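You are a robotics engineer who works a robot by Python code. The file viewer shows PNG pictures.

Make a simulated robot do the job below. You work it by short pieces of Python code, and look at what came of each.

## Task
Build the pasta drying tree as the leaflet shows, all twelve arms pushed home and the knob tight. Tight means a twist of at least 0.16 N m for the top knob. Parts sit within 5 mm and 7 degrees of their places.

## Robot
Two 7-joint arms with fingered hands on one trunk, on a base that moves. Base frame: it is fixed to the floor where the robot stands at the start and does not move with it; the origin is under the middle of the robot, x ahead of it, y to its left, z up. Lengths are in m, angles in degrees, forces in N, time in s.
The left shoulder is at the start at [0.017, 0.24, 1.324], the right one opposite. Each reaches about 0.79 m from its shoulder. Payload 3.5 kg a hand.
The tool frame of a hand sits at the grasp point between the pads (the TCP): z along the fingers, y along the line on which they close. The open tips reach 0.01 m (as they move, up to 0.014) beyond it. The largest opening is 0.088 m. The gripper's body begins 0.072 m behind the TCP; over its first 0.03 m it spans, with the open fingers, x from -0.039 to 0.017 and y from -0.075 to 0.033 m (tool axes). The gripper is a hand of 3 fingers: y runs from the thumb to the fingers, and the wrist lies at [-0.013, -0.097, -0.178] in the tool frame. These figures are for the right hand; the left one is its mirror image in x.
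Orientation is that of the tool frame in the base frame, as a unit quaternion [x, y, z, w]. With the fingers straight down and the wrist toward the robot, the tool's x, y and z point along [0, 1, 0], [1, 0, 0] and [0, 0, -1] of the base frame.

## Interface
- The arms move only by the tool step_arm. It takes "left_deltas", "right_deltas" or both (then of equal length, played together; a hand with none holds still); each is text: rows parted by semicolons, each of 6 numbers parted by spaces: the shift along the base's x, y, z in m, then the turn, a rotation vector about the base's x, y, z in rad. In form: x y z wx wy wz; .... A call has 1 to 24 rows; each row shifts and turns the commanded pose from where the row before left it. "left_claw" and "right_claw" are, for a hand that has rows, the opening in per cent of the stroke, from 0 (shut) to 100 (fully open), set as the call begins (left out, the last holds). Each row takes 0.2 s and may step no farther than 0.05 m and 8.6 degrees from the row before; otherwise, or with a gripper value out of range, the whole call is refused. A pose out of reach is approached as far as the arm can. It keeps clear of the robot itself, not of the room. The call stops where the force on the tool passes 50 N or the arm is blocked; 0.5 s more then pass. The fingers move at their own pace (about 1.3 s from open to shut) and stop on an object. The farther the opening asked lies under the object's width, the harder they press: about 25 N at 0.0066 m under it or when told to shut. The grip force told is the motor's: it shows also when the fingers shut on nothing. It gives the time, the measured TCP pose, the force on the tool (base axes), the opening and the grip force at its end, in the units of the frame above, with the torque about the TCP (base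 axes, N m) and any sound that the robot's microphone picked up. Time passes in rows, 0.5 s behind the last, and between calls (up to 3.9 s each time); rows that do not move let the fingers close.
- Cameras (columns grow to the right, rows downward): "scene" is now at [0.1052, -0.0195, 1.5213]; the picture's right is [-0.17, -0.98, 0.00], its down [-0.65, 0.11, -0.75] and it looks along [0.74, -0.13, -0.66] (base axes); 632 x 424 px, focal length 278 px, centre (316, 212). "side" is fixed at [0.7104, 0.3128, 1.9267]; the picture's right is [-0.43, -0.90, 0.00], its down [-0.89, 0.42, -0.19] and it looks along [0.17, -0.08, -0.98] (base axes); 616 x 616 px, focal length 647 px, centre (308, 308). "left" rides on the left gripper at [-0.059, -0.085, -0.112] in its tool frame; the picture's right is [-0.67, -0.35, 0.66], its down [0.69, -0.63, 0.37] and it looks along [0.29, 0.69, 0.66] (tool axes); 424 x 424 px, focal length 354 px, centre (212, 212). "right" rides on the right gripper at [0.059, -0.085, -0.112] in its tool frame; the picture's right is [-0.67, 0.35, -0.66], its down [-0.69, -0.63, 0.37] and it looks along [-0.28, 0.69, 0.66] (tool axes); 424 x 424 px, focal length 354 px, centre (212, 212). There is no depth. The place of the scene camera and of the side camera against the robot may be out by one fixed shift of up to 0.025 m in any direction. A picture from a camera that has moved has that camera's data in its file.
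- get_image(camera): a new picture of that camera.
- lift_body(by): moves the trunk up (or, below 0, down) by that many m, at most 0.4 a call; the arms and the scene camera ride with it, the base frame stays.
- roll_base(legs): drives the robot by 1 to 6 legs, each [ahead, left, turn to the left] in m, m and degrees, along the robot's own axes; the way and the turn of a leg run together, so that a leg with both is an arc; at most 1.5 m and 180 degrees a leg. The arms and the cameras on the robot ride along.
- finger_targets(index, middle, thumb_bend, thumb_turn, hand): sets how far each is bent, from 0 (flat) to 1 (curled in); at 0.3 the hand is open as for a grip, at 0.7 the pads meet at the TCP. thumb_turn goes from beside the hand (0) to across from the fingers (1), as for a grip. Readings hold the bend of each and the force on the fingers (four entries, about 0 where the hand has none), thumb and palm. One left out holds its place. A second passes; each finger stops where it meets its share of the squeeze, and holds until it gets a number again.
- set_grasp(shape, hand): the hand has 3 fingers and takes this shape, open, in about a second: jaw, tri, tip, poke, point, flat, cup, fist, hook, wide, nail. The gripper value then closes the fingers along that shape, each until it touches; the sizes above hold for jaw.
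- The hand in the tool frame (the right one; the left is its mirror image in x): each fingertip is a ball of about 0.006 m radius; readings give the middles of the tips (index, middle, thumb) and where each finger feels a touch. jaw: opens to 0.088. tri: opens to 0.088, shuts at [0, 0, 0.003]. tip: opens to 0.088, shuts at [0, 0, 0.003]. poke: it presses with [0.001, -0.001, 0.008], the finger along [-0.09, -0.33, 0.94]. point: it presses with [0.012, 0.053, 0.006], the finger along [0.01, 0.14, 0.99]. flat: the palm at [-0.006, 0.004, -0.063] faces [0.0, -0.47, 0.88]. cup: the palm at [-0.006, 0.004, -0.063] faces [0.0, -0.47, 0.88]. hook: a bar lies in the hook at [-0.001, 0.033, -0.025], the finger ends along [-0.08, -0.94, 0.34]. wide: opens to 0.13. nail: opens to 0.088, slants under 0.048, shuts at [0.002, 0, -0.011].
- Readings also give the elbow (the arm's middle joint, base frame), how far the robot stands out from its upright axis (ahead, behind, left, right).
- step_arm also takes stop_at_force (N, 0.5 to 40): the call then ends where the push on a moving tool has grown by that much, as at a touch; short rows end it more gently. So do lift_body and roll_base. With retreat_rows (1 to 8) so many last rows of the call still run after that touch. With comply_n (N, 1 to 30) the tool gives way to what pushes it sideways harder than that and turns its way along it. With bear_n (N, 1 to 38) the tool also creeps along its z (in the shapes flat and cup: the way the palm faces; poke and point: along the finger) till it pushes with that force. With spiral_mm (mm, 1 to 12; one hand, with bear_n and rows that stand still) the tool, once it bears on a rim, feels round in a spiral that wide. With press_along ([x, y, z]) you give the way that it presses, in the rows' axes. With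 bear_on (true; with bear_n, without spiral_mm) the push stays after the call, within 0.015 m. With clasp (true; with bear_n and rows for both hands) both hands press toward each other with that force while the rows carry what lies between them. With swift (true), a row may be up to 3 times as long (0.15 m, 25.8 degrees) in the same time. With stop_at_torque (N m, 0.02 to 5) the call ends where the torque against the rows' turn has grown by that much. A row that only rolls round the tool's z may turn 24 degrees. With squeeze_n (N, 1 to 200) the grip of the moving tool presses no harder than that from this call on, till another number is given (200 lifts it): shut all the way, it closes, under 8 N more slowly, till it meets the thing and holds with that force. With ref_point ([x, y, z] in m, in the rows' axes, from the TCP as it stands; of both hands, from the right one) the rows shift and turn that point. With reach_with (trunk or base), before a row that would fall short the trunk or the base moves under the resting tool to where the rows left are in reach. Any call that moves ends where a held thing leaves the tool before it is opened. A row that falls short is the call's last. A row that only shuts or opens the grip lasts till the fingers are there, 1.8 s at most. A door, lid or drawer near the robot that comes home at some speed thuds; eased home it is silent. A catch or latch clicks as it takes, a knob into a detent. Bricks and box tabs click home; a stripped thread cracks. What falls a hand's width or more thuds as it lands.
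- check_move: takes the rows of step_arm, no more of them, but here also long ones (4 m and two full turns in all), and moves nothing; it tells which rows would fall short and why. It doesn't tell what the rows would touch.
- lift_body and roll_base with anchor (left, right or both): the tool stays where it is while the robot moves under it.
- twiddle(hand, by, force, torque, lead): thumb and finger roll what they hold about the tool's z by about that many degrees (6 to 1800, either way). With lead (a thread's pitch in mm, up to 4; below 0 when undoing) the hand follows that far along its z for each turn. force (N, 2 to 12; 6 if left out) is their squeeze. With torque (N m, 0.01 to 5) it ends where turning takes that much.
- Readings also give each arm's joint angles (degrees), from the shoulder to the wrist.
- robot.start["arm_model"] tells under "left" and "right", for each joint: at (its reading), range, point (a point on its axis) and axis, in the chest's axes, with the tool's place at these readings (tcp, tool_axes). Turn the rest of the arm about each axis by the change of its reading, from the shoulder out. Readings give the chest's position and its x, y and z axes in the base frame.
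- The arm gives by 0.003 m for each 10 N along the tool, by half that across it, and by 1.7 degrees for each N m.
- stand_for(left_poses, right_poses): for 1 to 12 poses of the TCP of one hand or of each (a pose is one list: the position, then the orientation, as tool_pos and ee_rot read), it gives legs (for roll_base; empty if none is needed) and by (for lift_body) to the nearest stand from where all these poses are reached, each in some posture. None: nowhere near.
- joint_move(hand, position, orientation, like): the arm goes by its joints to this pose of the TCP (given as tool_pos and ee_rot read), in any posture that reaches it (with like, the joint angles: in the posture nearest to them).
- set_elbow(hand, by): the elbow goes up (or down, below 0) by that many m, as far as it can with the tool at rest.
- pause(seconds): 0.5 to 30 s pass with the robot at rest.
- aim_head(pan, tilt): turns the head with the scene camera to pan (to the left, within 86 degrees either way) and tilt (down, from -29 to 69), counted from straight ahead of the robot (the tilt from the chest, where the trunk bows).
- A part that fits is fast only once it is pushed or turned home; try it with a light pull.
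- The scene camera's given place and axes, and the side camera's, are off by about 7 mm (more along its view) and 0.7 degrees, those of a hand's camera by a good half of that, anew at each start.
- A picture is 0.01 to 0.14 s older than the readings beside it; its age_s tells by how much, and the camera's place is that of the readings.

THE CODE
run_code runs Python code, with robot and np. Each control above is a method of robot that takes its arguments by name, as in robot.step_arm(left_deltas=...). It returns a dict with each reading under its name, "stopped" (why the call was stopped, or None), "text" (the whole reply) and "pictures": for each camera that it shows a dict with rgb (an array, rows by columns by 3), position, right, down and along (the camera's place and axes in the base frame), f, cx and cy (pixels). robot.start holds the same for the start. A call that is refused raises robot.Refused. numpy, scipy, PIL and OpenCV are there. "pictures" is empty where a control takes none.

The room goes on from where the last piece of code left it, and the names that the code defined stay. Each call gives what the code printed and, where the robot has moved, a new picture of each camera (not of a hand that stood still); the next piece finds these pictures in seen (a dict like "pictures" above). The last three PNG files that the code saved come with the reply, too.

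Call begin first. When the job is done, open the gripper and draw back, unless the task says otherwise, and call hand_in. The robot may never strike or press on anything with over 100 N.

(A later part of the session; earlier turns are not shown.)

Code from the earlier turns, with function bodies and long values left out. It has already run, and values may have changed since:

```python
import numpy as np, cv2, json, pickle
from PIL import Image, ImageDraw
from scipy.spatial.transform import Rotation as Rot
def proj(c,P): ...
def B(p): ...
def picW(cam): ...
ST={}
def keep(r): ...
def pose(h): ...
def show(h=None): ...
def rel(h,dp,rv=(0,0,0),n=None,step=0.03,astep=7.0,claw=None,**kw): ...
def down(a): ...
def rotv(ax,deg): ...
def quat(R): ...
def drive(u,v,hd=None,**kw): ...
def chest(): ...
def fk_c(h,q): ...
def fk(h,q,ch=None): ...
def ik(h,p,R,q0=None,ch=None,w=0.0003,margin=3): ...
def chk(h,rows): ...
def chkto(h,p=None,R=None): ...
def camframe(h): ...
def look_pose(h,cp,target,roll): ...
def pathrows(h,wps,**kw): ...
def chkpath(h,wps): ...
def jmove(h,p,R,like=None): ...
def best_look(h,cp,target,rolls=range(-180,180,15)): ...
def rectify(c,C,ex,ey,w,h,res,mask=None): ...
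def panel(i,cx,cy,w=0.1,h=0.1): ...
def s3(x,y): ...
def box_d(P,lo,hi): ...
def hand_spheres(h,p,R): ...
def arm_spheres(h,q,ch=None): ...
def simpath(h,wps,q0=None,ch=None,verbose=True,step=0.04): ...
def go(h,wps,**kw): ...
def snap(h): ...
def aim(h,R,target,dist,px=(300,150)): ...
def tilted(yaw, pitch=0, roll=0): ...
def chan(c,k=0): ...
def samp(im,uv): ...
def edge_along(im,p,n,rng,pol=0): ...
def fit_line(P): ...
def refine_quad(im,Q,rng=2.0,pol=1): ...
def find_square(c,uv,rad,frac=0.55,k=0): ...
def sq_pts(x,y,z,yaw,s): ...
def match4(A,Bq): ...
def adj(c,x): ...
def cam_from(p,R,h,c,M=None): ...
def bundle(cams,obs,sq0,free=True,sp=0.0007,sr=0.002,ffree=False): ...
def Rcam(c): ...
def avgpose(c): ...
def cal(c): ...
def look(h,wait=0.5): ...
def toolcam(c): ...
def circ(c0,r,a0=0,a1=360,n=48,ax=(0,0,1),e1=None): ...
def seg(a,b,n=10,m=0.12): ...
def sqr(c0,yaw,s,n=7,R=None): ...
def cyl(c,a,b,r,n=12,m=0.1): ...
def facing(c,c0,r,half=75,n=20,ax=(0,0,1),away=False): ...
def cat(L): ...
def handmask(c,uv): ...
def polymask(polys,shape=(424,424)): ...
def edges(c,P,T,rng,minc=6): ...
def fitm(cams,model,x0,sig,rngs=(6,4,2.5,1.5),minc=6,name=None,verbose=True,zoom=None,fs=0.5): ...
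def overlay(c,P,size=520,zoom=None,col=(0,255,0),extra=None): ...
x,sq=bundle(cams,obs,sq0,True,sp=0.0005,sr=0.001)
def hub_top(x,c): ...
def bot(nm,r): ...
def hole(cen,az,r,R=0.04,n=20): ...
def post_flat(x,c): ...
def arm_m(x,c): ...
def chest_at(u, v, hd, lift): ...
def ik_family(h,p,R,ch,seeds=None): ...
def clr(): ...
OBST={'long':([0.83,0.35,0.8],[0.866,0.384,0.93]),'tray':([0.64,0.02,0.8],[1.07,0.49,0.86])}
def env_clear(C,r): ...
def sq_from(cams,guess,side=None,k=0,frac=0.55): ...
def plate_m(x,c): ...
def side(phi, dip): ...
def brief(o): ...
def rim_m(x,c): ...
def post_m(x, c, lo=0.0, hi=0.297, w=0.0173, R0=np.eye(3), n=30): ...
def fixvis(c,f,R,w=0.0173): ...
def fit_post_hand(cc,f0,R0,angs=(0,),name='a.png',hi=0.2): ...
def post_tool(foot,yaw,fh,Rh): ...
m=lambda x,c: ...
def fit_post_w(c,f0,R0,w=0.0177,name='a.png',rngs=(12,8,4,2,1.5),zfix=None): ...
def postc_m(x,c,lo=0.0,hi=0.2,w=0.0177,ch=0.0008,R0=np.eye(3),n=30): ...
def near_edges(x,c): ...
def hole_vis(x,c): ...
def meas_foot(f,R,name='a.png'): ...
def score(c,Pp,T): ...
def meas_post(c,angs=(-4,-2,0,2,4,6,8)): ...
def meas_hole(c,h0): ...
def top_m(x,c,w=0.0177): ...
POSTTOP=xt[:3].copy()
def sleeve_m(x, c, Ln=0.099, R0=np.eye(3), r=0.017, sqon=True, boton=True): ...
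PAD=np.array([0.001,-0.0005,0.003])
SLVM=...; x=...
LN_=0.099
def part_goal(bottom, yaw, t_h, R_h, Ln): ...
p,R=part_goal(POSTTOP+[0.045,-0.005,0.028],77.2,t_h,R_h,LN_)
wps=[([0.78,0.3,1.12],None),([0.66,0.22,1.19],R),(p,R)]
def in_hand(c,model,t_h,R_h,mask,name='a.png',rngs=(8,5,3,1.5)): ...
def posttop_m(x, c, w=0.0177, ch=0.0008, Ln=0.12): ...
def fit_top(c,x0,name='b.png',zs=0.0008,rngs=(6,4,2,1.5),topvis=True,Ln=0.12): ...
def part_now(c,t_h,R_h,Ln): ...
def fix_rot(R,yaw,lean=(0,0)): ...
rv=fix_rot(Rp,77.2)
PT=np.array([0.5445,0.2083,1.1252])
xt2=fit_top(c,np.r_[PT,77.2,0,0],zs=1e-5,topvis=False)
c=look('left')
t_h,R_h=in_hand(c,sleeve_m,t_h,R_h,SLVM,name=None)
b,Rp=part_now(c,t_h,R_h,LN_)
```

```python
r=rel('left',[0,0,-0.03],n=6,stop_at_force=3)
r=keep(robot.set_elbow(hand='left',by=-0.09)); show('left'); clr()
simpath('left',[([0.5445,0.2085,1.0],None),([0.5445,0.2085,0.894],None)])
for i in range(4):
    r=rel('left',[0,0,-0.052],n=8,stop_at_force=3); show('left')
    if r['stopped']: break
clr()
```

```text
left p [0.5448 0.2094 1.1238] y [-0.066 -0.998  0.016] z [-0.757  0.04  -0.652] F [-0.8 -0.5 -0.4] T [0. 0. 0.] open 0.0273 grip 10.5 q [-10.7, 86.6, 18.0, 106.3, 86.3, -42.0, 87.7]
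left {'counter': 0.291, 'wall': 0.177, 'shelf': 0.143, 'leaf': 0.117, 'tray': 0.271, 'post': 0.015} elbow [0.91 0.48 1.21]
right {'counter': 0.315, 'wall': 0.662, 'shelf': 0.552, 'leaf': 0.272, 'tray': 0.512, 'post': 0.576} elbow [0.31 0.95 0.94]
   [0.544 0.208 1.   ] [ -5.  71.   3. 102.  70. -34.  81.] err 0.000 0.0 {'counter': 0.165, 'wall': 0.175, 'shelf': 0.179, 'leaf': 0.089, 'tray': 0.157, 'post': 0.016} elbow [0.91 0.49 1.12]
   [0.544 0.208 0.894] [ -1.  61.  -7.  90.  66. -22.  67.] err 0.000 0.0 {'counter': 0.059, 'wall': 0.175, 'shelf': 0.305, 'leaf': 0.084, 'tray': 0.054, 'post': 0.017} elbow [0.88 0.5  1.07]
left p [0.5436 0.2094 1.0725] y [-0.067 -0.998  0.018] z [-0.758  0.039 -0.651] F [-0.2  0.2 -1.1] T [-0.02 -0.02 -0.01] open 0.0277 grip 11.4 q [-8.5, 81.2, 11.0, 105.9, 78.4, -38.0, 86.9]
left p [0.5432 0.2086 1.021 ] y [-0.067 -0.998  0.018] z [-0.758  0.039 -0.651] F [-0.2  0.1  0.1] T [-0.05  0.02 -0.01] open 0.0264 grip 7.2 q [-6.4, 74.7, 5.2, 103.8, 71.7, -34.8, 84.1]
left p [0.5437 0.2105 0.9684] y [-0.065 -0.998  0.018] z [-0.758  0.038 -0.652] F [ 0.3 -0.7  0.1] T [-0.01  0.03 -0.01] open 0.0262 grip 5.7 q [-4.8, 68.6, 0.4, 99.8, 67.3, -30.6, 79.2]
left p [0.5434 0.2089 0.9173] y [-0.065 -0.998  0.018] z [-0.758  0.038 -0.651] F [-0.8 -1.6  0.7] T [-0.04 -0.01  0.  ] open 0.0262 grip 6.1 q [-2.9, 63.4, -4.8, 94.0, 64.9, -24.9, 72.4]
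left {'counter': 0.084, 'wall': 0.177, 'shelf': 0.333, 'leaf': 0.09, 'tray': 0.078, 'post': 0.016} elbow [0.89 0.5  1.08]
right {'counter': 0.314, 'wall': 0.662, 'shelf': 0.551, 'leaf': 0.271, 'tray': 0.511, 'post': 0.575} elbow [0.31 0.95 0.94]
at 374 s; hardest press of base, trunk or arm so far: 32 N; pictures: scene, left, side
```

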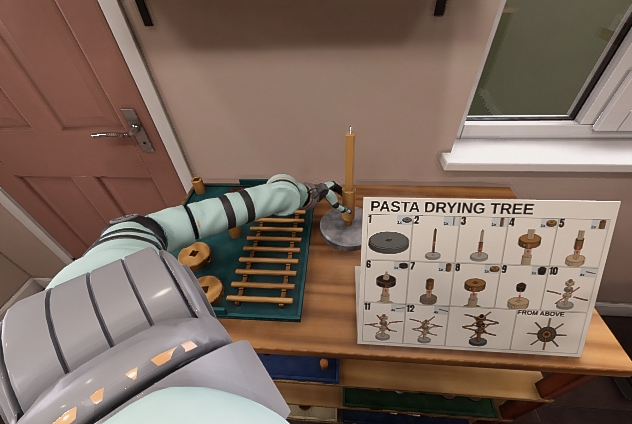

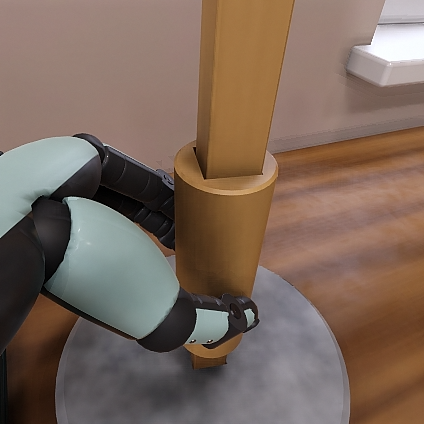

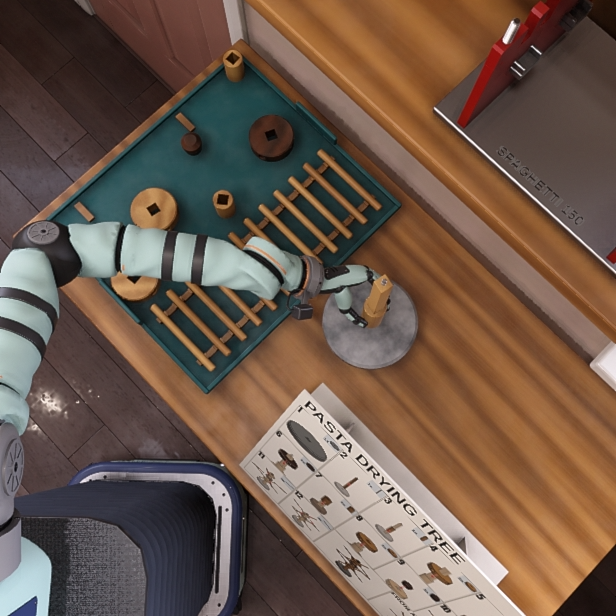

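```python
r=rel('left',[0,0,-0.028],n=10,stop_at_force=2); show('left')
r=rel('left',[0,0,0],n=4,claw=70)
r=rel('left',-pose('left')[1][:,2]*0.07,n=4); show('left')
```

```text
STOPPED: stopped in row 10 (left hand): the force on the tool changed by as much as was asked; the commanded pose now lies on the row's line, as far along as the tool got
left p [0.5431 0.2086 0.8914] y [-0.063 -0.998  0.017] z [-0.758  0.037 -0.651] F [-0.2 -1.7  0.8] T [-0.07  0.02 -0.03] open 0.0257 grip 6.8 q [-1.6, 61.5, -8.0, 90.2, 65.3, -21.1, 68.0]
left p [0.5984 0.2063 0.9368] y [-0.066 -0.998  0.016] z [-0.757  0.04  -0.652] F [-0.4 -0.2 -0.2] T [ 0.    0.   -0.01] open 0.0616 grip 0.1 q [-12.2, 77.1, -6.1, 94.6, 82.8, -11.8, 60.1]
at 380 s; hardest press of base, trunk or arm so far: 32 N; pictures: scene, left, side
```

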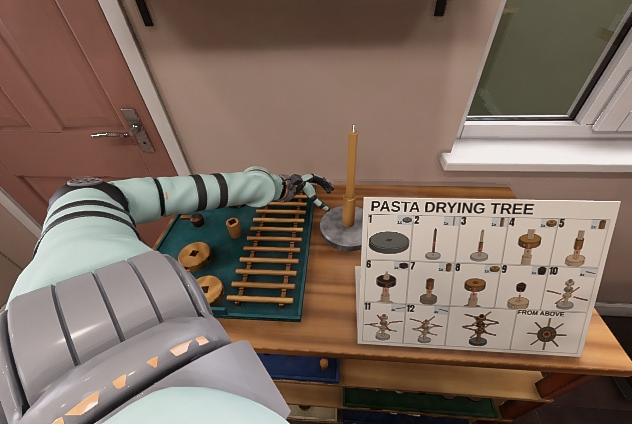

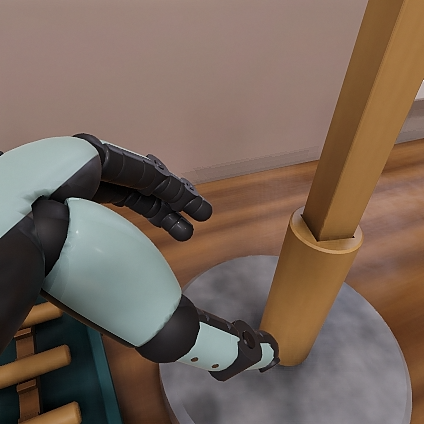

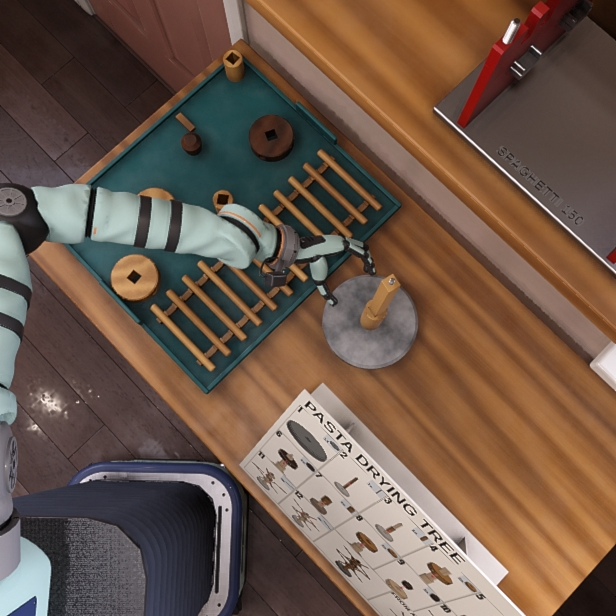

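```python
def hub_m(x,c,R0=np.eye(3),T=0.0254,r=0.04,sqon=True,boton=True):
    R=Rot.from_rotvec(x[3:6]).as_matrix()@R0; t=np.asarray(x[:3]); z=R[:,2]
    L=[facing(c,t-z*0.0012,r-0.0003,75,30,z,away=True)]
    if boton: L.append(facing(c,t-z*(T-0.0015),r,68,24,z))
    if sqon: L.append(sqr(t,0,0.0185,9,R=R))
    return cat(L)
PHI=20; DP=50; Rg=side(PHI,DP); hp=sq['hubA'][:3]
pg=np.r_[hp[:2],0.8455]
wps=[([0.66,0.22,1.0],side(5,45)),([0.85,0.3,1.0],side(12,48)),(pg+[0.025,0.01,0.06],Rg)]
simpath('left',wps+[(pg,Rg)])
r=go('left',wps,claw=100); show('left'); clr()
WIDEL=polymask([[(0,145),(85,128),(150,150),(208,188),(190,228),(165,235),(190,290),(255,328),(300,380),(285,415),(215,392),(140,355),(50,305),(0,365)]])
c=look('left'); c['mask']=WIDEL
R0=rotv([0,0,1],sq['hubA'][3])
xs=fitm([c],lambda x,c: hub_m(x,c,R0=R0),np.r_[hp,0,0,0],[.004,.004,.002,1e-5,1e-5,.03],rngs=(10,6,3,1.5),name='a.png')
```

```text
[0.66 0.22 1.  ] [-33.  74.  23. 107.  71. -31.  84.] err 0.000 0.0 {'counter': 0.134, 'wall': 0.183, 'shelf': 0.256, 'leaf': 0.14, 'tray': 0.1, 'post': 0.07} elbow [0.97 0.55 1.17]
   [0.85 0.3  1.  ] [-61.  52.  49. 109. 104. -34.  42.] err 0.000 0.0 {'counter': 0.165, 'wall': 0.206, 'shelf': 0.263, 'leaf': 0.187, 'tray': 0.131, 'post': 0.138} elbow [1.02 0.7  1.17]
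   [0.964 0.35  0.906] [-54.  34.  48.  94. 114. -41.  15.] err 0.000 0.0 {'counter': 0.071, 'wall': 0.289, 'shelf': 0.338, 'leaf': 0.35, 'tray': 0.037, 'post': 0.338} elbow [0.99 0.76 1.1 ]
   [0.939 0.34  0.846] [-46.  32.  42.  89. 108. -38.  11.] err 0.000 0.0 {'counter': 0.011, 'wall': 0.314, 'shelf': 0.453, 'leaf': 0.371, 'tray': -0.016, 'post': 0.396} elbow [0.97 0.74 1.06]
left p [0.9639 0.3508 0.9054] y [ 0.338 -0.941  0.003] z [-0.607 -0.22  -0.764] F [-0.  -0.3  0.9] T [-0.01  0.01  0.01] open 0.0797 grip 0.0 q [-47.8, 29.0, 54.5, 93.8, 108.5, -51.7, 19.5]
left {'counter': 0.072, 'wall': 0.325, 'shelf': 0.412, 'leaf': 0.375, 'tray': 0.038, 'post': 0.423} elbow [0.97 0.76 1.07]
right {'counter': 0.315, 'wall': 0.662, 'shelf': 0.551, 'leaf': 0.272, 'tray': 0.512, 'post': 0.575} elbow [0.31 0.95 0.94]
fit [ 0.9397  0.3388  0.8518  0.     -0.      0.0018] sd [0.0001 0.0002 0.0003 0.     0.     0.0133] n 74 med|r| 0.22 inl 1.00
at 385 s; hardest press of base, trunk or arm so far: 32 N; pictures: scene, left, side, a.png
```

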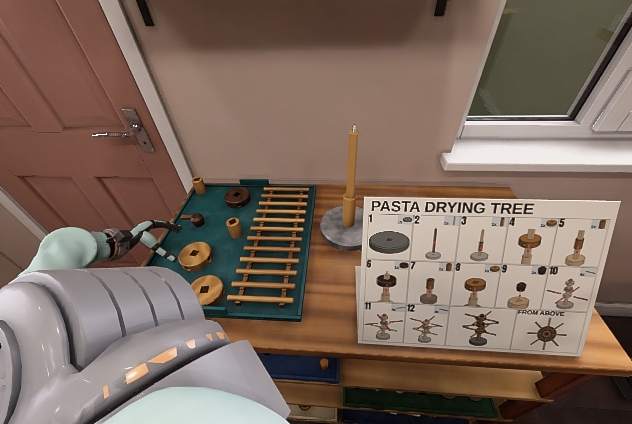

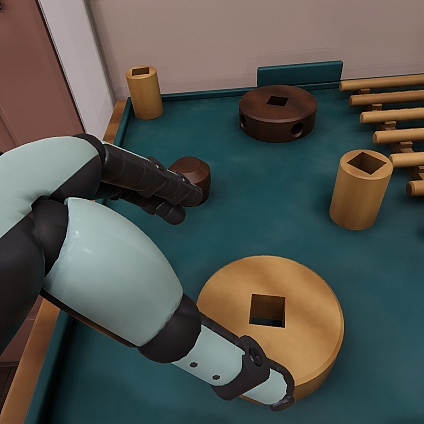

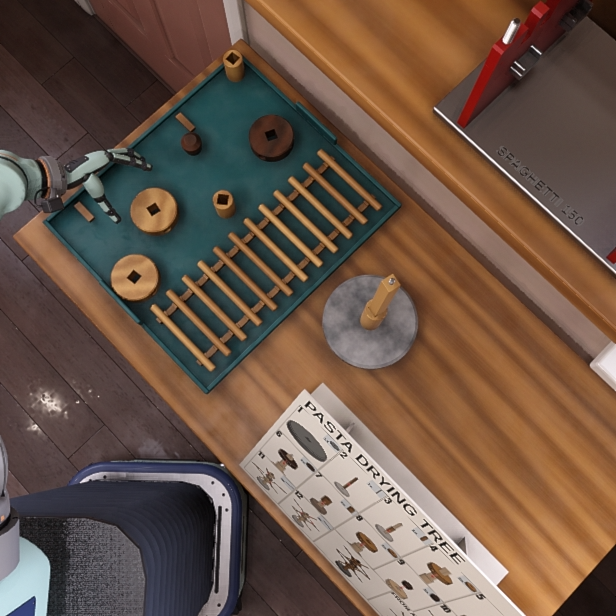

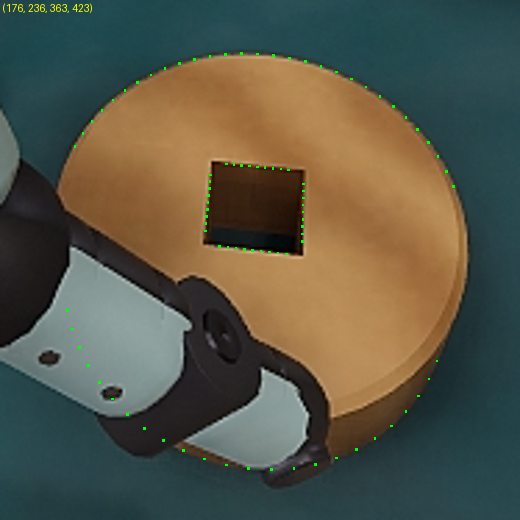

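```python
print(ST['left_fingertips'],ST['left_bend'],ST['left_opening'])
sq_from([c],hp,0.0185)
xx=fitm([c],lambda x,c: hub_m(np.r_[x[:3],0,0,x[3]],c,R0=R0,r=x[4],T=x[5]),np.r_[xs[:3],0,0.04,0.0254],[.004,.004,.003,.03,.001,.002],rngs=(3,2,1.5))
keep(robot.set_grasp(shape='jaw',hand='left')); print(ST['left_fingertips'],ST['left_bend'],ST['left_opening'])
```

```text
[[-0.005, 0.0483, 0.0018], [0.0089, 0.0501, 0.0023], [0.0003, -0.0511, 0.0008]] [0.31, 0.3, 0.35, 0.97] 0.0797
square [ 0.9398  0.3396  0.8534 79.8747  0.0185] views 1 rms 0.07
fit [0.9398 0.3395 0.8531 0.0011 0.0396 0.0261] sd [0.0001 0.0006 0.001  0.0123 0.0002 0.0008] n 74 med|r| 0.17 inl 1.00
[[-0.005, 0.0483, 0.0018], [0.0089, 0.0501, 0.0023], [0.0003, -0.0511, 0.0008]] [0.31, 0.3, 0.35, 0.97] 0.0797
at 388 s; hardest press of base, trunk or arm so far: 32 N; pictures: scene, side
```

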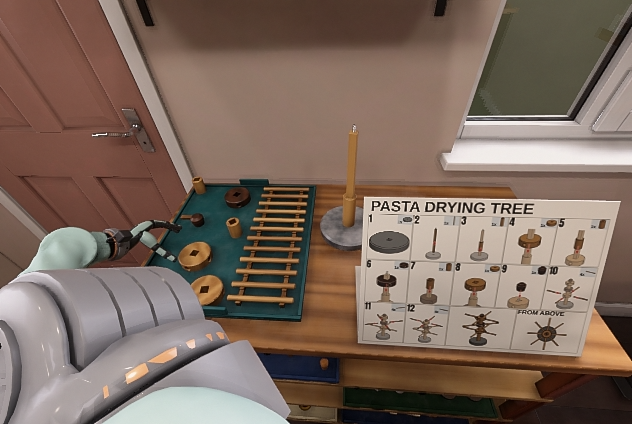

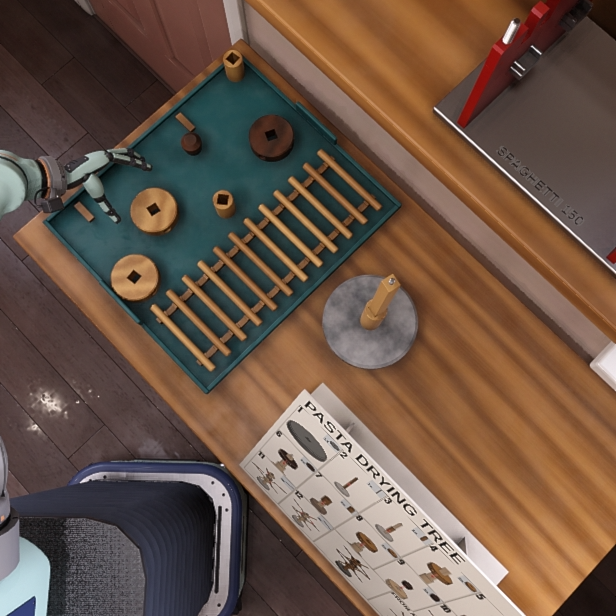

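```python
HR=0.0396; HT=0.026
hubm=lambda x,c,R0=np.eye(3): hub_m(x,c,R0=R0,r=HR,T=HT)
hc=np.array([0.9398,0.3395,0.8535])
d=np.r_[hc[:2],hc[2]-0.012]-(c['tp']+c['tR']@PAD)
r=rel('left',d+[0,0,0.03],n=4); r=rel('left',[0,0,-0.03],n=8,stop_at_force=2.5); show('left'); print(ST['left_finger forces'])
if not r['stopped']:
    r=rel('left',[0,0,0],n=5,claw=77); show('left'); print(ST['left_finger forces'],ST['left_fingertips'],ST.get('left_touch'),ST['left_bend'])
```

```text
left p [0.9391 0.3394 0.8453] y [ 0.34  -0.94   0.001] z [-0.608 -0.221 -0.763] F [-0.7  1.1 -0.1] T [-0.04 -0.02  0.03] open 0.0797 grip 0.1 q [-40.5, 26.3, 49.7, 88.5, 103.6, -47.9, 13.7]
[0.0, 0.1, 0.0, 0.0, 0.0, 0.0]
left p [0.939  0.3392 0.8455] y [ 0.338 -0.941  0.003] z [-0.607 -0.22  -0.764] F [ 0.2 -0.6  1.3] T [-0.05 -0.    0.01] open 0.0696 grip 8.5 q [-40.5, 26.2, 49.8, 88.5, 103.5, -47.9, 13.6]
[8.0, 3.8, 0.1, 0.0, 11.0, 0.0] [[-0.0045, 0.0445, 0.0029], [0.0098, 0.0441, 0.0035], [-0.0003, -0.0413, 0.0016]] [[-0.0052, 0.0399, -0.0008], [0.0088, 0.0393, 0.0031], [-0.0013, -0.0393, -0.0022]] [0.36, 0.36, 0.43, 0.98]
at 395 s; hardest press of base, trunk or arm so far: 32 N; pictures: scene, left, side
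```

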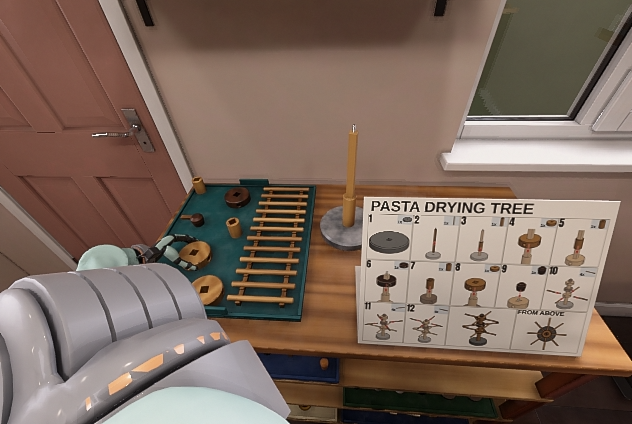

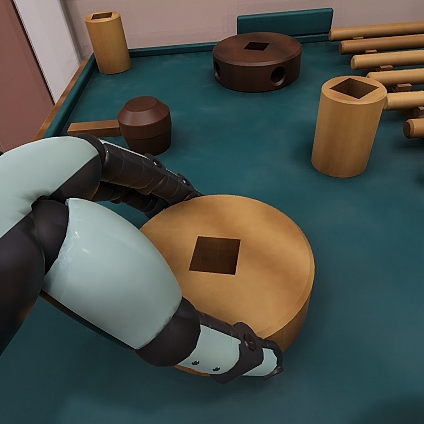

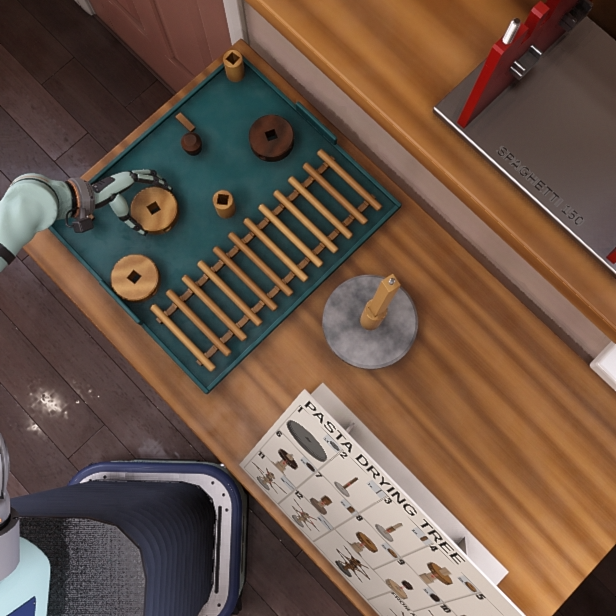

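```python
r=rel('left',[0,0,0],n=4,claw=73); print(ST['left_finger forces'])
c=look('left',0); t_h=c['tR'].T@(hc-c['tp']); R_h=c['tR'].T@R0
r=rel('left',[0,0,0.02],n=4); r=rel('left',[0,0,0.06],n=4); show('left')
HUBM=polymask([[(0,145),(85,128),(150,150),(204,188),(196,197),(145,222),(138,228),(190,292),(250,318),(290,345),(285,382),(215,388),(140,358),(50,305),(0,365)]])
for i in range(3):
    c=look('left',0.9); t_h,R_h=in_hand(c,hubm,t_h,R_h,HUBM); print(ST['left_finger forces'],(c['tR']@R_h)[:,2])
```

```text
[18.5, 7.5, 0.1, 0.0, 26.3, 0.0]
left p [0.9403 0.3376 0.9248] y [ 0.34  -0.94   0.004] z [-0.606 -0.222 -0.764] F [-0.1  0.3 -1.2] T [-0.04 -0.02 -0.01] open 0.0711 grip 25.3 q [-49.2, 30.9, 53.7, 99.4, 103.3, -49.6, 28.1]
fit [-0.0058  0.0015 -0.0063  0.0185 -0.0091 -0.0077] sd [0.0002 0.0002 0.0003 0.0074 0.0052 0.0087] n 60 med|r| 0.13 inl 1.00
[19.1, 7.8, 0.1, 0.0, 26.1, 0.1] [ 0.0153 -0.0171  0.9997]
fit [-0.0058  0.0015 -0.0063  0.0003 -0.0002  0.0001] sd [0.0002 0.0002 0.0003 0.0073 0.0051 0.0086] n 60 med|r| 0.14 inl 1.00
[18.9, 7.9, 0.0, 0.1, 26.1, 0.0] [ 0.0155 -0.0172  0.9997]
fit [-0.0058  0.0014 -0.0063  0.0041  0.0089  0.0239] sd [0.0002 0.0003 0.0003 0.0074 0.0063 0.0083] n 60 med|r| 0.10 inl 0.98
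[18.2, 8.2, 0.0, 0.1, 26.1, 0.0] [ 0.0027 -0.0089  1.    ]
at 401 s; hardest press of base, trunk or arm so far: 32 N; pictures: scene, left, side, a.png
```

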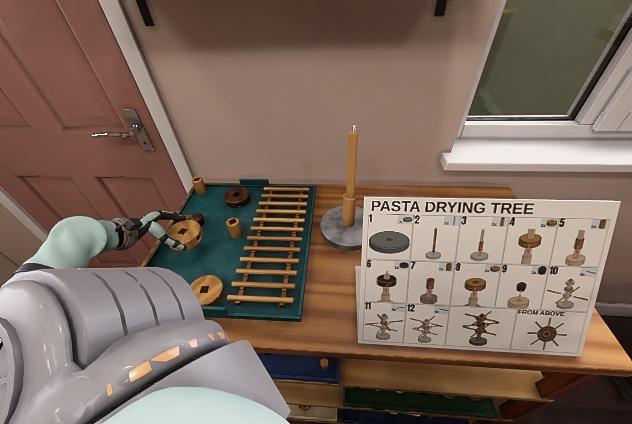

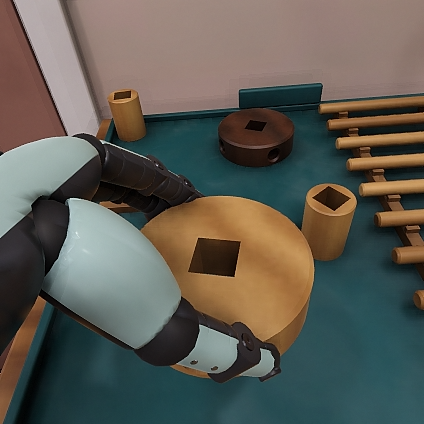

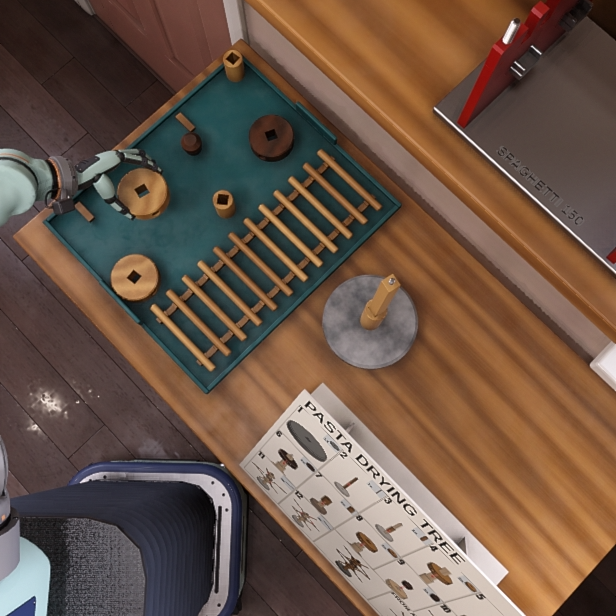

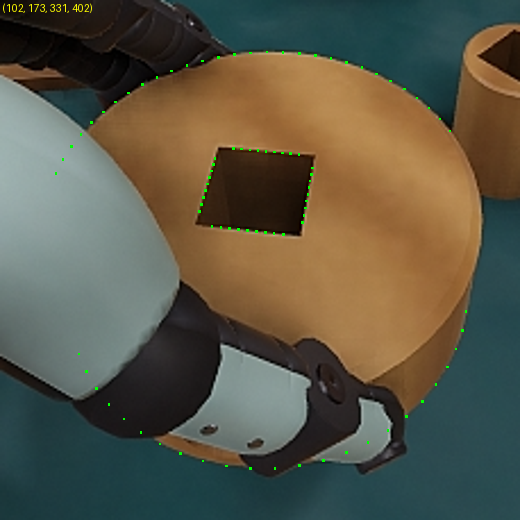

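```python
LN_=HT
p,R=part_goal(PT+[0.065,0.02,0.028],77.2,t_h,R_h,LN_)
wps=[([0.80,0.28,1.10],None),([0.68,0.24,1.17],R),(p,R)]
simpath('left',wps); r=go('left',wps,step=0.025); show('left'); clr()
c=look('left'); t_h,R_h=in_hand(c,hubm,t_h,R_h,HUBM,name=None)
def part_mask(c,t_h,R_h,r,Ln,base):
    tc=toolcam(c); z=R_h[:,2]; uv=proj(tc,np.vstack([circ(t_h,r+0.002,ax=z)[0],circ(t_h-z*Ln,r+0.002,ax=z)[0]]))
    m=base.copy(); cv2.fillConvexPoly(m,cv2.convexHull(uv.astype(np.int32)),1); return m
c['mask']=part_mask(c,t_h,R_h,HR,HT,HUBM)
xt=fit_top(c,np.r_[PT,77.2,0,0],zs=0.003)
xt=fit_top(c,np.r_[PT,77.2,0,0],zs=0.0005)
```

```text
[0.8  0.28 1.1 ] [-55.  56.  64. 121.  87. -60.  86.] err 0.000 0.0 {'counter': 0.127, 'wall': 0.254, 'shelf': 0.223, 'leaf': 0.259, 'tray': 0.093, 'post': 0.245} elbow [1.01 0.66 1.17]
   [0.68 0.24 1.17] [-51.  81.  64. 120.  84. -68. 113.] err 0.000 0.0 {'counter': 0.289, 'wall': 0.214, 'shelf': 0.146, 'leaf': 0.182, 'tray': 0.255, 'post': 0.126} elbow [0.98 0.56 1.24]
   [0.609 0.23  1.171] [-50.  95.  59. 118.  79. -66. 128.] err 0.000 0.0 {'counter': 0.337, 'wall': 0.203, 'shelf': 0.141, 'leaf': 0.143, 'tray': 0.303, 'post': 0.068} elbow [0.94 0.51 1.28]
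left p [0.6095 0.2306 1.1717] y [ 0.331 -0.944  0.008] z [-0.606 -0.219 -0.765] F [-0.3 -0.9 -0.8] T [-0.01 -0.02  0.  ] open 0.0701 grip 21.8 q [-43.0, 92.7, 55.0, 118.7, 80.0, -70.0, 127.5]
left {'counter': 0.34, 'wall': 0.206, 'shelf': 0.139, 'leaf': 0.144, 'tray': 0.306, 'post': 0.071} elbow [0.94 0.51 1.27]
right {'counter': 0.315, 'wall': 0.662, 'shelf': 0.552, 'leaf': 0.271, 'tray': 0.513, 'post': 0.576} elbow [0.31 0.94 0.94]
fit [-0.0058  0.0014 -0.0062  0.0001  0.0121  0.0013] sd [0.0002 0.0003 0.0003 0.0083 0.0067 0.0088] n 59 med|r| 0.16 inl 0.95
fit [ 0.5447  0.2097  1.1275 77.2481 -0.0127 -0.0212] sd [0.0009 0.0016 0.002  0.3073 0.0123 0.0221] n 63 med|r| 0.30 inl 0.86
fit [ 0.5438  0.208   1.1253 77.2665 -0.0244 -0.0422] sd [0.0003 0.0005 0.0005 0.3164 0.0071 0.0129] n 65 med|r| 0.29 inl 0.88
at 406 s; hardest press of base, trunk or arm so far: 32 N; pictures: scene, left, side, b.png
```

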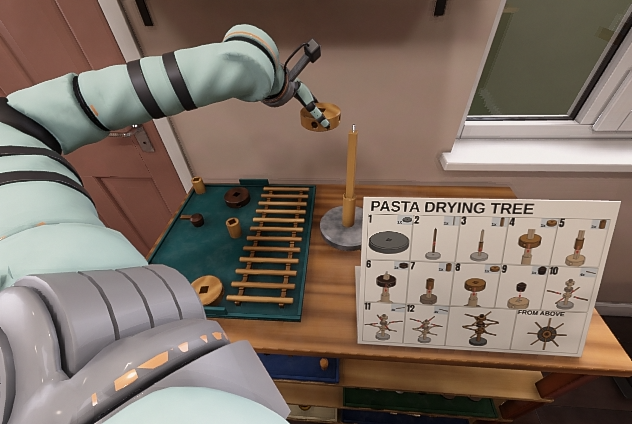

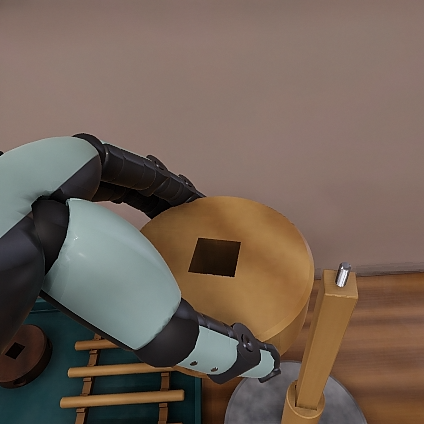

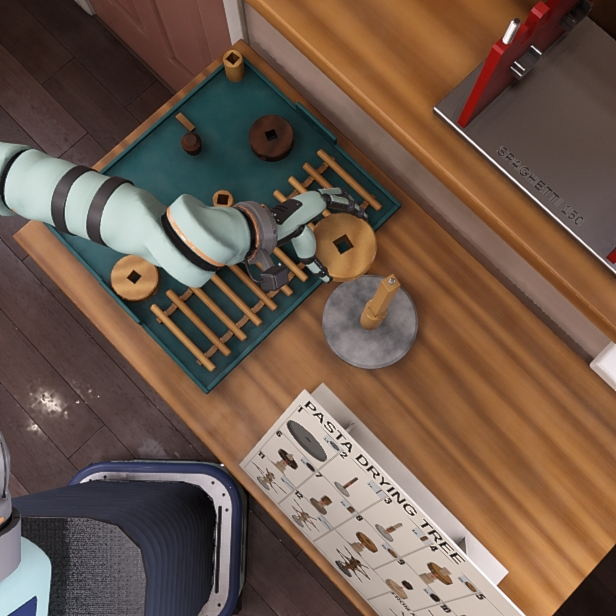

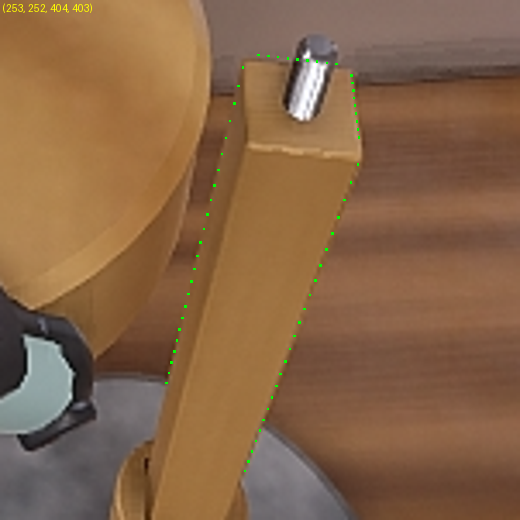

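```python
def thread_on(model,mask,Ln,PT,yaw=77.2):
    global t_h,R_h
    c=look('left',0); t_h,R_h=in_hand(c,model,t_h,R_h,mask,name=None,rngs=(5,3,1.5))
    b,Rp=part_now(c,t_h,R_h,Ln)
    r=rel('left',PT+[0,0,0.026]-b,fix_rot(Rp,yaw),n=8,ref_point=b-c['tp'])
    r=rel('left',[0,0,-0.021],n=6,stop_at_force=1.5)
    if r['stopped']: return False
    c=look('left'); t_h,R_h=in_hand(c,model,t_h,R_h,mask,name=None,rngs=(5,3,1.5))
    b,Rp=part_now(c,t_h,R_h,Ln); print('bottom',b,'axis',Rp[:,2],'off',PT-b)
    Image.fromarray(picW('side')['rgb']).crop((360,245,425,310)).resize((650,650),Image.BICUBIC).save('a.png')
    r=rel('left',np.r_[(PT-b)[:2]*0.6,0],fix_rot(Rp,yaw),n=3,ref_point=b-c['tp'])
    r=rel('left',[0,0,-0.019],n=12,stop_at_force=1.5); show('left')
    c=look('left'); t_h,R_h=in_hand(c,model,t_h,R_h,mask,name=None,rngs=(5,3,1.5))
    b,Rp=part_now(c,t_h,R_h,Ln); print('bottom',b,'axis',Rp[:,2],'rv',np.degrees(fix_rot(Rp,yaw)),ST['left_mean force'])
    return b[2]<PT[2]-0.008
PT=np.array([0.5445,0.2087,1.1252])
ok=thread_on(hubm,HUBM,HT,PT); print(ok)
```

```text
fit [-0.0058  0.0013 -0.0062 -0.      0.0003 -0.0002] sd [0.0002 0.0003 0.0003 0.0083 0.0067 0.0087] n 59 med|r| 0.16 inl 0.95
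fit [-0.0058  0.0012 -0.0063  0.0048 -0.0077 -0.013 ] sd [0.0002 0.0003 0.0003 0.0076 0.0064 0.0084] n 61 med|r| 0.13 inl 0.97
bottom [0.5438 0.2105 1.1308] axis [ 0.006  -0.0085  0.9999] off [ 0.0007 -0.0018 -0.0056]
left p [0.5448 0.2086 1.1292] y [ 0.319 -0.948  0.017] z [-0.616 -0.221 -0.756] F [-0.2  0.2 -1.2] T [ 0.01 -0.01  0.  ] open 0.0698 grip 22.0 q [-45.0, 110.7, 41.3, 113.1, 65.6, -54.4, 144.0]
fit [-0.0058  0.0013 -0.0061 -0.0016  0.0087  0.0017] sd [0.0002 0.0003 0.0003 0.0081 0.0066 0.0085] n 61 med|r| 0.16 inl 0.92
bottom [0.5444 0.2083 1.1108] axis [-0.0024 -0.002   1.    ] rv [-0.1125  0.1374  0.0637] [0.09, 0.12, -0.67]
True
at 415 s; hardest press of base, trunk or arm so far: 32 N; pictures: scene, left, side, a.png
```

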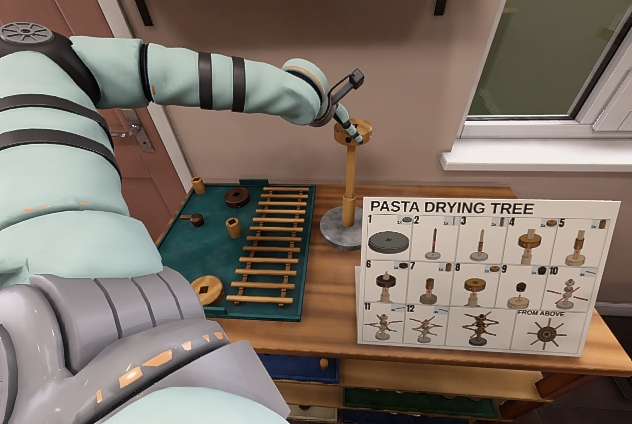

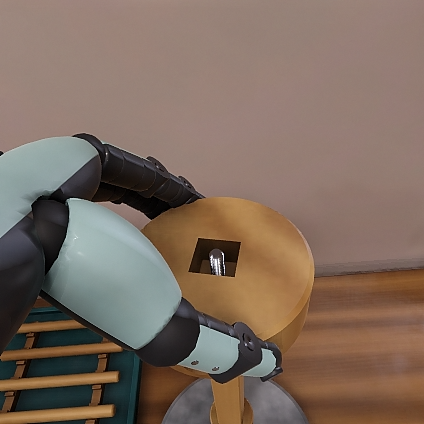

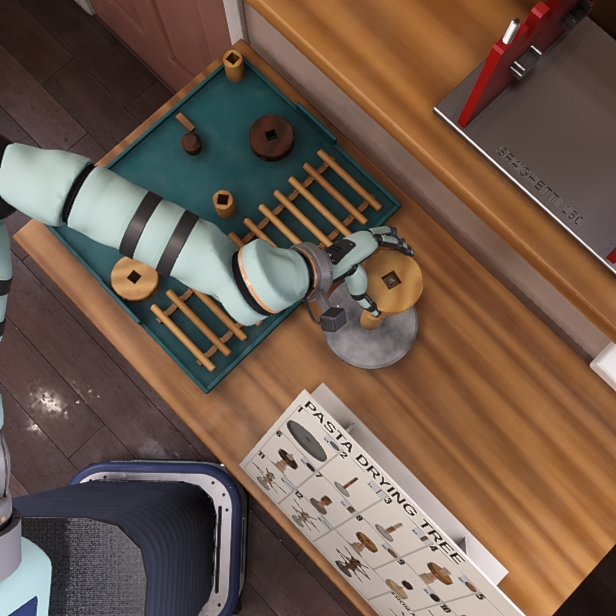

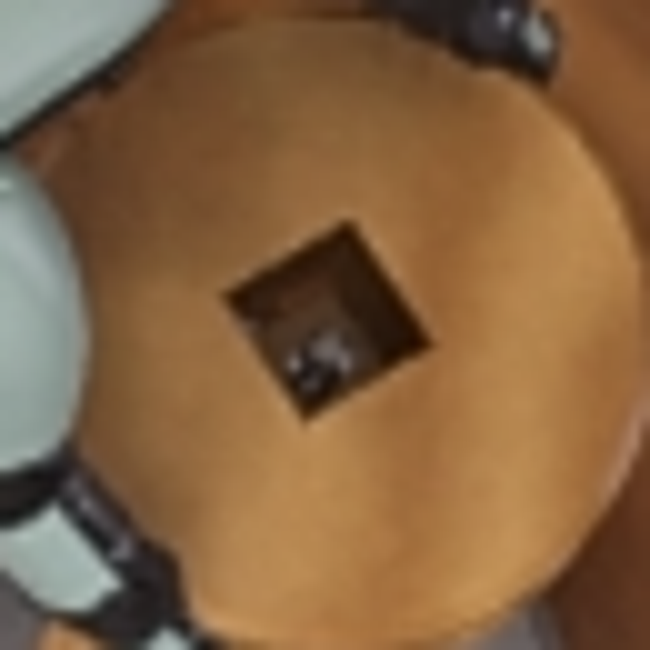

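```python
def slide_home(dz,claw,back=0.07):
    p0=pose('left')[0]; simpath('left',[(p0-[0,0,dz],None)])
    left=dz-0.008
    while left>1e-4:
        s_=min(left,0.05); r=rel('left',[0,0,-s_],n=max(2,int(s_/0.007)),stop_at_force=3); left-=s_
        if r['stopped']: show('left'); return False
    r=rel('left',[0,0,-0.014],n=8,stop_at_force=2); show('left'); print('went down',p0[2]-pose('left')[0][2],'of',dz)
    if not r['stopped']: print('no touch'); return False
    r=rel('left',[0,0,0],n=4,claw=claw)
    r=rel('left',-pose('left')[1][:,2]*back,n=6,stop_at_force=3); show('left'); return True
print(slide_home(1.1108-0.950,100))
```

```text
[0.545 0.209 0.968] [-63. 135.  26. 101.  43. -29. 169.] err 0.008 11.8 {'counter': 0.138, 'wall': 0.181, 'shelf': 0.182, 'leaf': 0.065, 'tray': 0.126, 'post': 0.011} elbow [0.78 0.43 1.34]
left p [0.5455 0.2099 1.0267] y [ 0.311 -0.95   0.018] z [-0.609 -0.214 -0.764] F [-0.4 -0.2 -1.9] T [-0.01 -0.04  0.  ] open 0.0699 grip 21.8 q [-65.5, 121.2, 39.8, 110.1, 35.9, -43.3, 172.4]
went down 0.10230000000000006 of 0.16080000000000005
no touch
False
at 421 s; hardest press of base, trunk or arm so far: 32 N; pictures: scene, left, side
```

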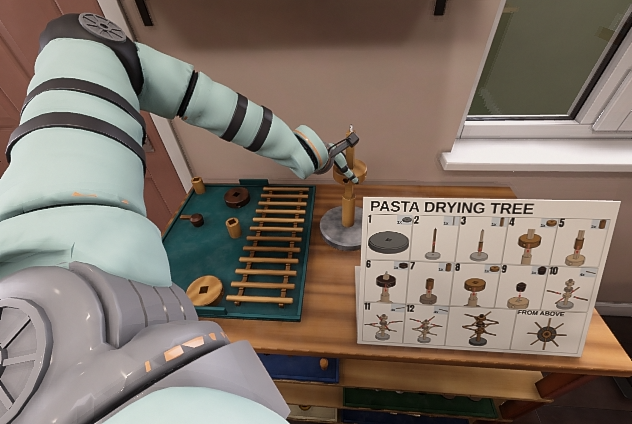

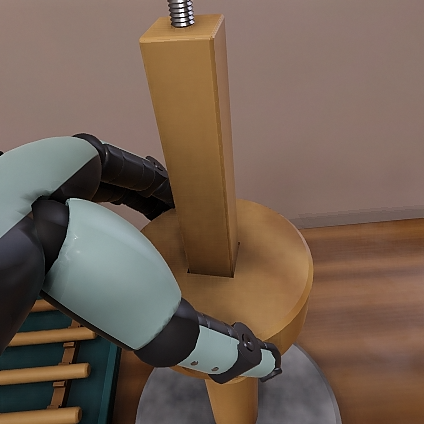

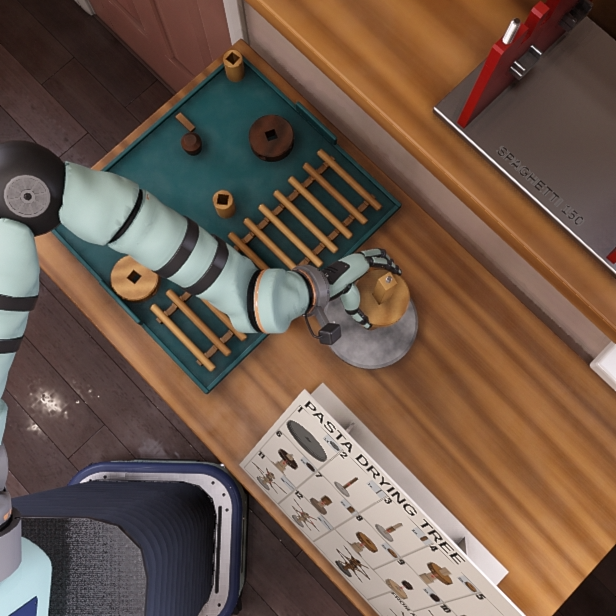

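```python
print('\n'.join(l for l in ST['text'].split('\n') if not l.startswith(('left_','right_'))))
print(chk('left',[np.zeros(6)]))
print(B(pose('left')[0]))
```

```text
clock: 421.3
left hand out of reach, approached as far as the arm can: row 2 (row 2: joint 1, 7 at its end (1 is at the shoulder); short by 0.004 m and 0.0 degrees)
left joints allow a turn about the tool's z of: [0.0, -100.0]
trunk travel left (down, up): [-0.298, 0.157]
robot x, y, heading: [0.6396, 0.797, -116.5]
stands out: [0.562, 0.262, 0.581, 0.3]
chest position: [0.6443, 0.8037, 1.2225]
chest axes: [[-0.4451, -0.8928, -0.0688], [0.895, -0.4461, -0.0013], [-0.0295, -0.0621, 0.9976]]
head pan, tilt: [50.0, 40.0]
hardest press of base, trunk or arm so far: 32 N
stops so far: 3
every row is in reach
left fingertips at the last pose, as now bent (base frame): [[0.864, 0.113, 1.029], [0.874, 0.119, 1.019], [0.818, 0.182, 1.025]]
[0.8431 0.1499 1.0267]
at 421 s; hardest press of base, trunk or arm so far: 32 N; pictures: scene, side
```

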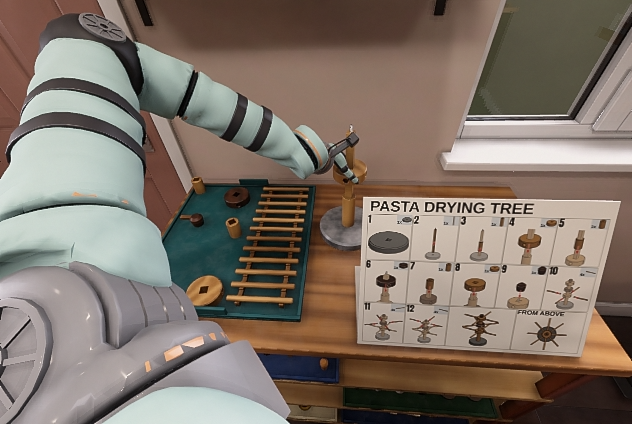

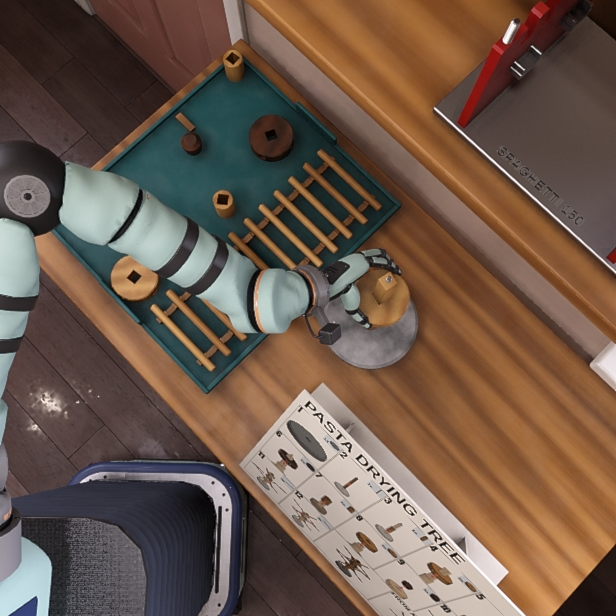

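```python
def keep(r):
    ST.clear(); ST.update({k:v for k,v in r.items() if k not in('pictures',)})
    if r.get('stopped'): print('STOPPED:',r['stopped'][:110])
    for l in r['text'].split('\n'):
        if not l.startswith(('left_','right_','clock','trunk travel','robot x','stands out','chest ','head pan','hardest','stops so','left joints allow','right joints allow')) and l.strip() and not (r.get('stopped') and r['stopped'][:30] in l): print('NOTE:',l)
    return r
r=keep(robot.set_elbow(hand='left',by=-0.15)); show('left'); clr()
print(slide_home(pose('left')[0][2]-(1.1292-0.1608),100))
```

```text
NOTE: left hand out of reach, approached as far as the arm can: row 1
left p [0.5453 0.2101 1.0266] y [ 0.311 -0.95   0.018] z [-0.609 -0.214 -0.764] F [ 0.2 -0.4 -1.6] T [ 0.01 -0.03 -0.01] open 0.0699 grip 21.9 q [-65.5, 121.2, 39.8, 110.2, 35.8, -43.3, 172.4]
left {'counter': 0.196, 'wall': 0.185, 'shelf': 0.206, 'leaf': 0.077, 'tray': 0.177, 'post': 0.012} elbow [0.84 0.45 1.33]
right {'counter': 0.315, 'wall': 0.662, 'shelf': 0.551, 'leaf': 0.271, 'tray': 0.512, 'post': 0.575} elbow [0.31 0.94 0.94]
   [0.545 0.21  0.968] [-63. 134.  27. 102.  42. -30. 169.] err 0.007 11.3 {'counter': 0.138, 'wall': 0.182, 'shelf': 0.19, 'leaf': 0.066, 'tray': 0.126, 'post': 0.012} elbow [0.78 0.43 1.34]
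NOTE: left hand out of reach, approached as far as the arm can: row 1 (row 1: joint 1, 7 at its end (1 is at the shoulder); short by 0.005 m and 0.0 degrees)
NOTE: left hand out of reach, approached as far as the arm can: row 4 (row 4: joint 1, 7 at its end (1 is at the shoulder); short by 0.004 m and 1.0 degrees)
left p [0.5466 0.2082 1.0209] y [ 0.308 -0.951  0.006] z [-0.605 -0.201 -0.77 ] F [-1.7 -1.3 -0.9] T [-0.01 -0.01 -0.02] open 0.07 grip 21.7 q [-66.0, 121.9, 39.4, 109.5, 36.0, -42.5, 172.3]
went down 0.005700000000000038 of 0.05820000000000003
no touch
False
at 424 s; hardest press of base, trunk or arm so far: 32 N; pictures: scene, left, side
```

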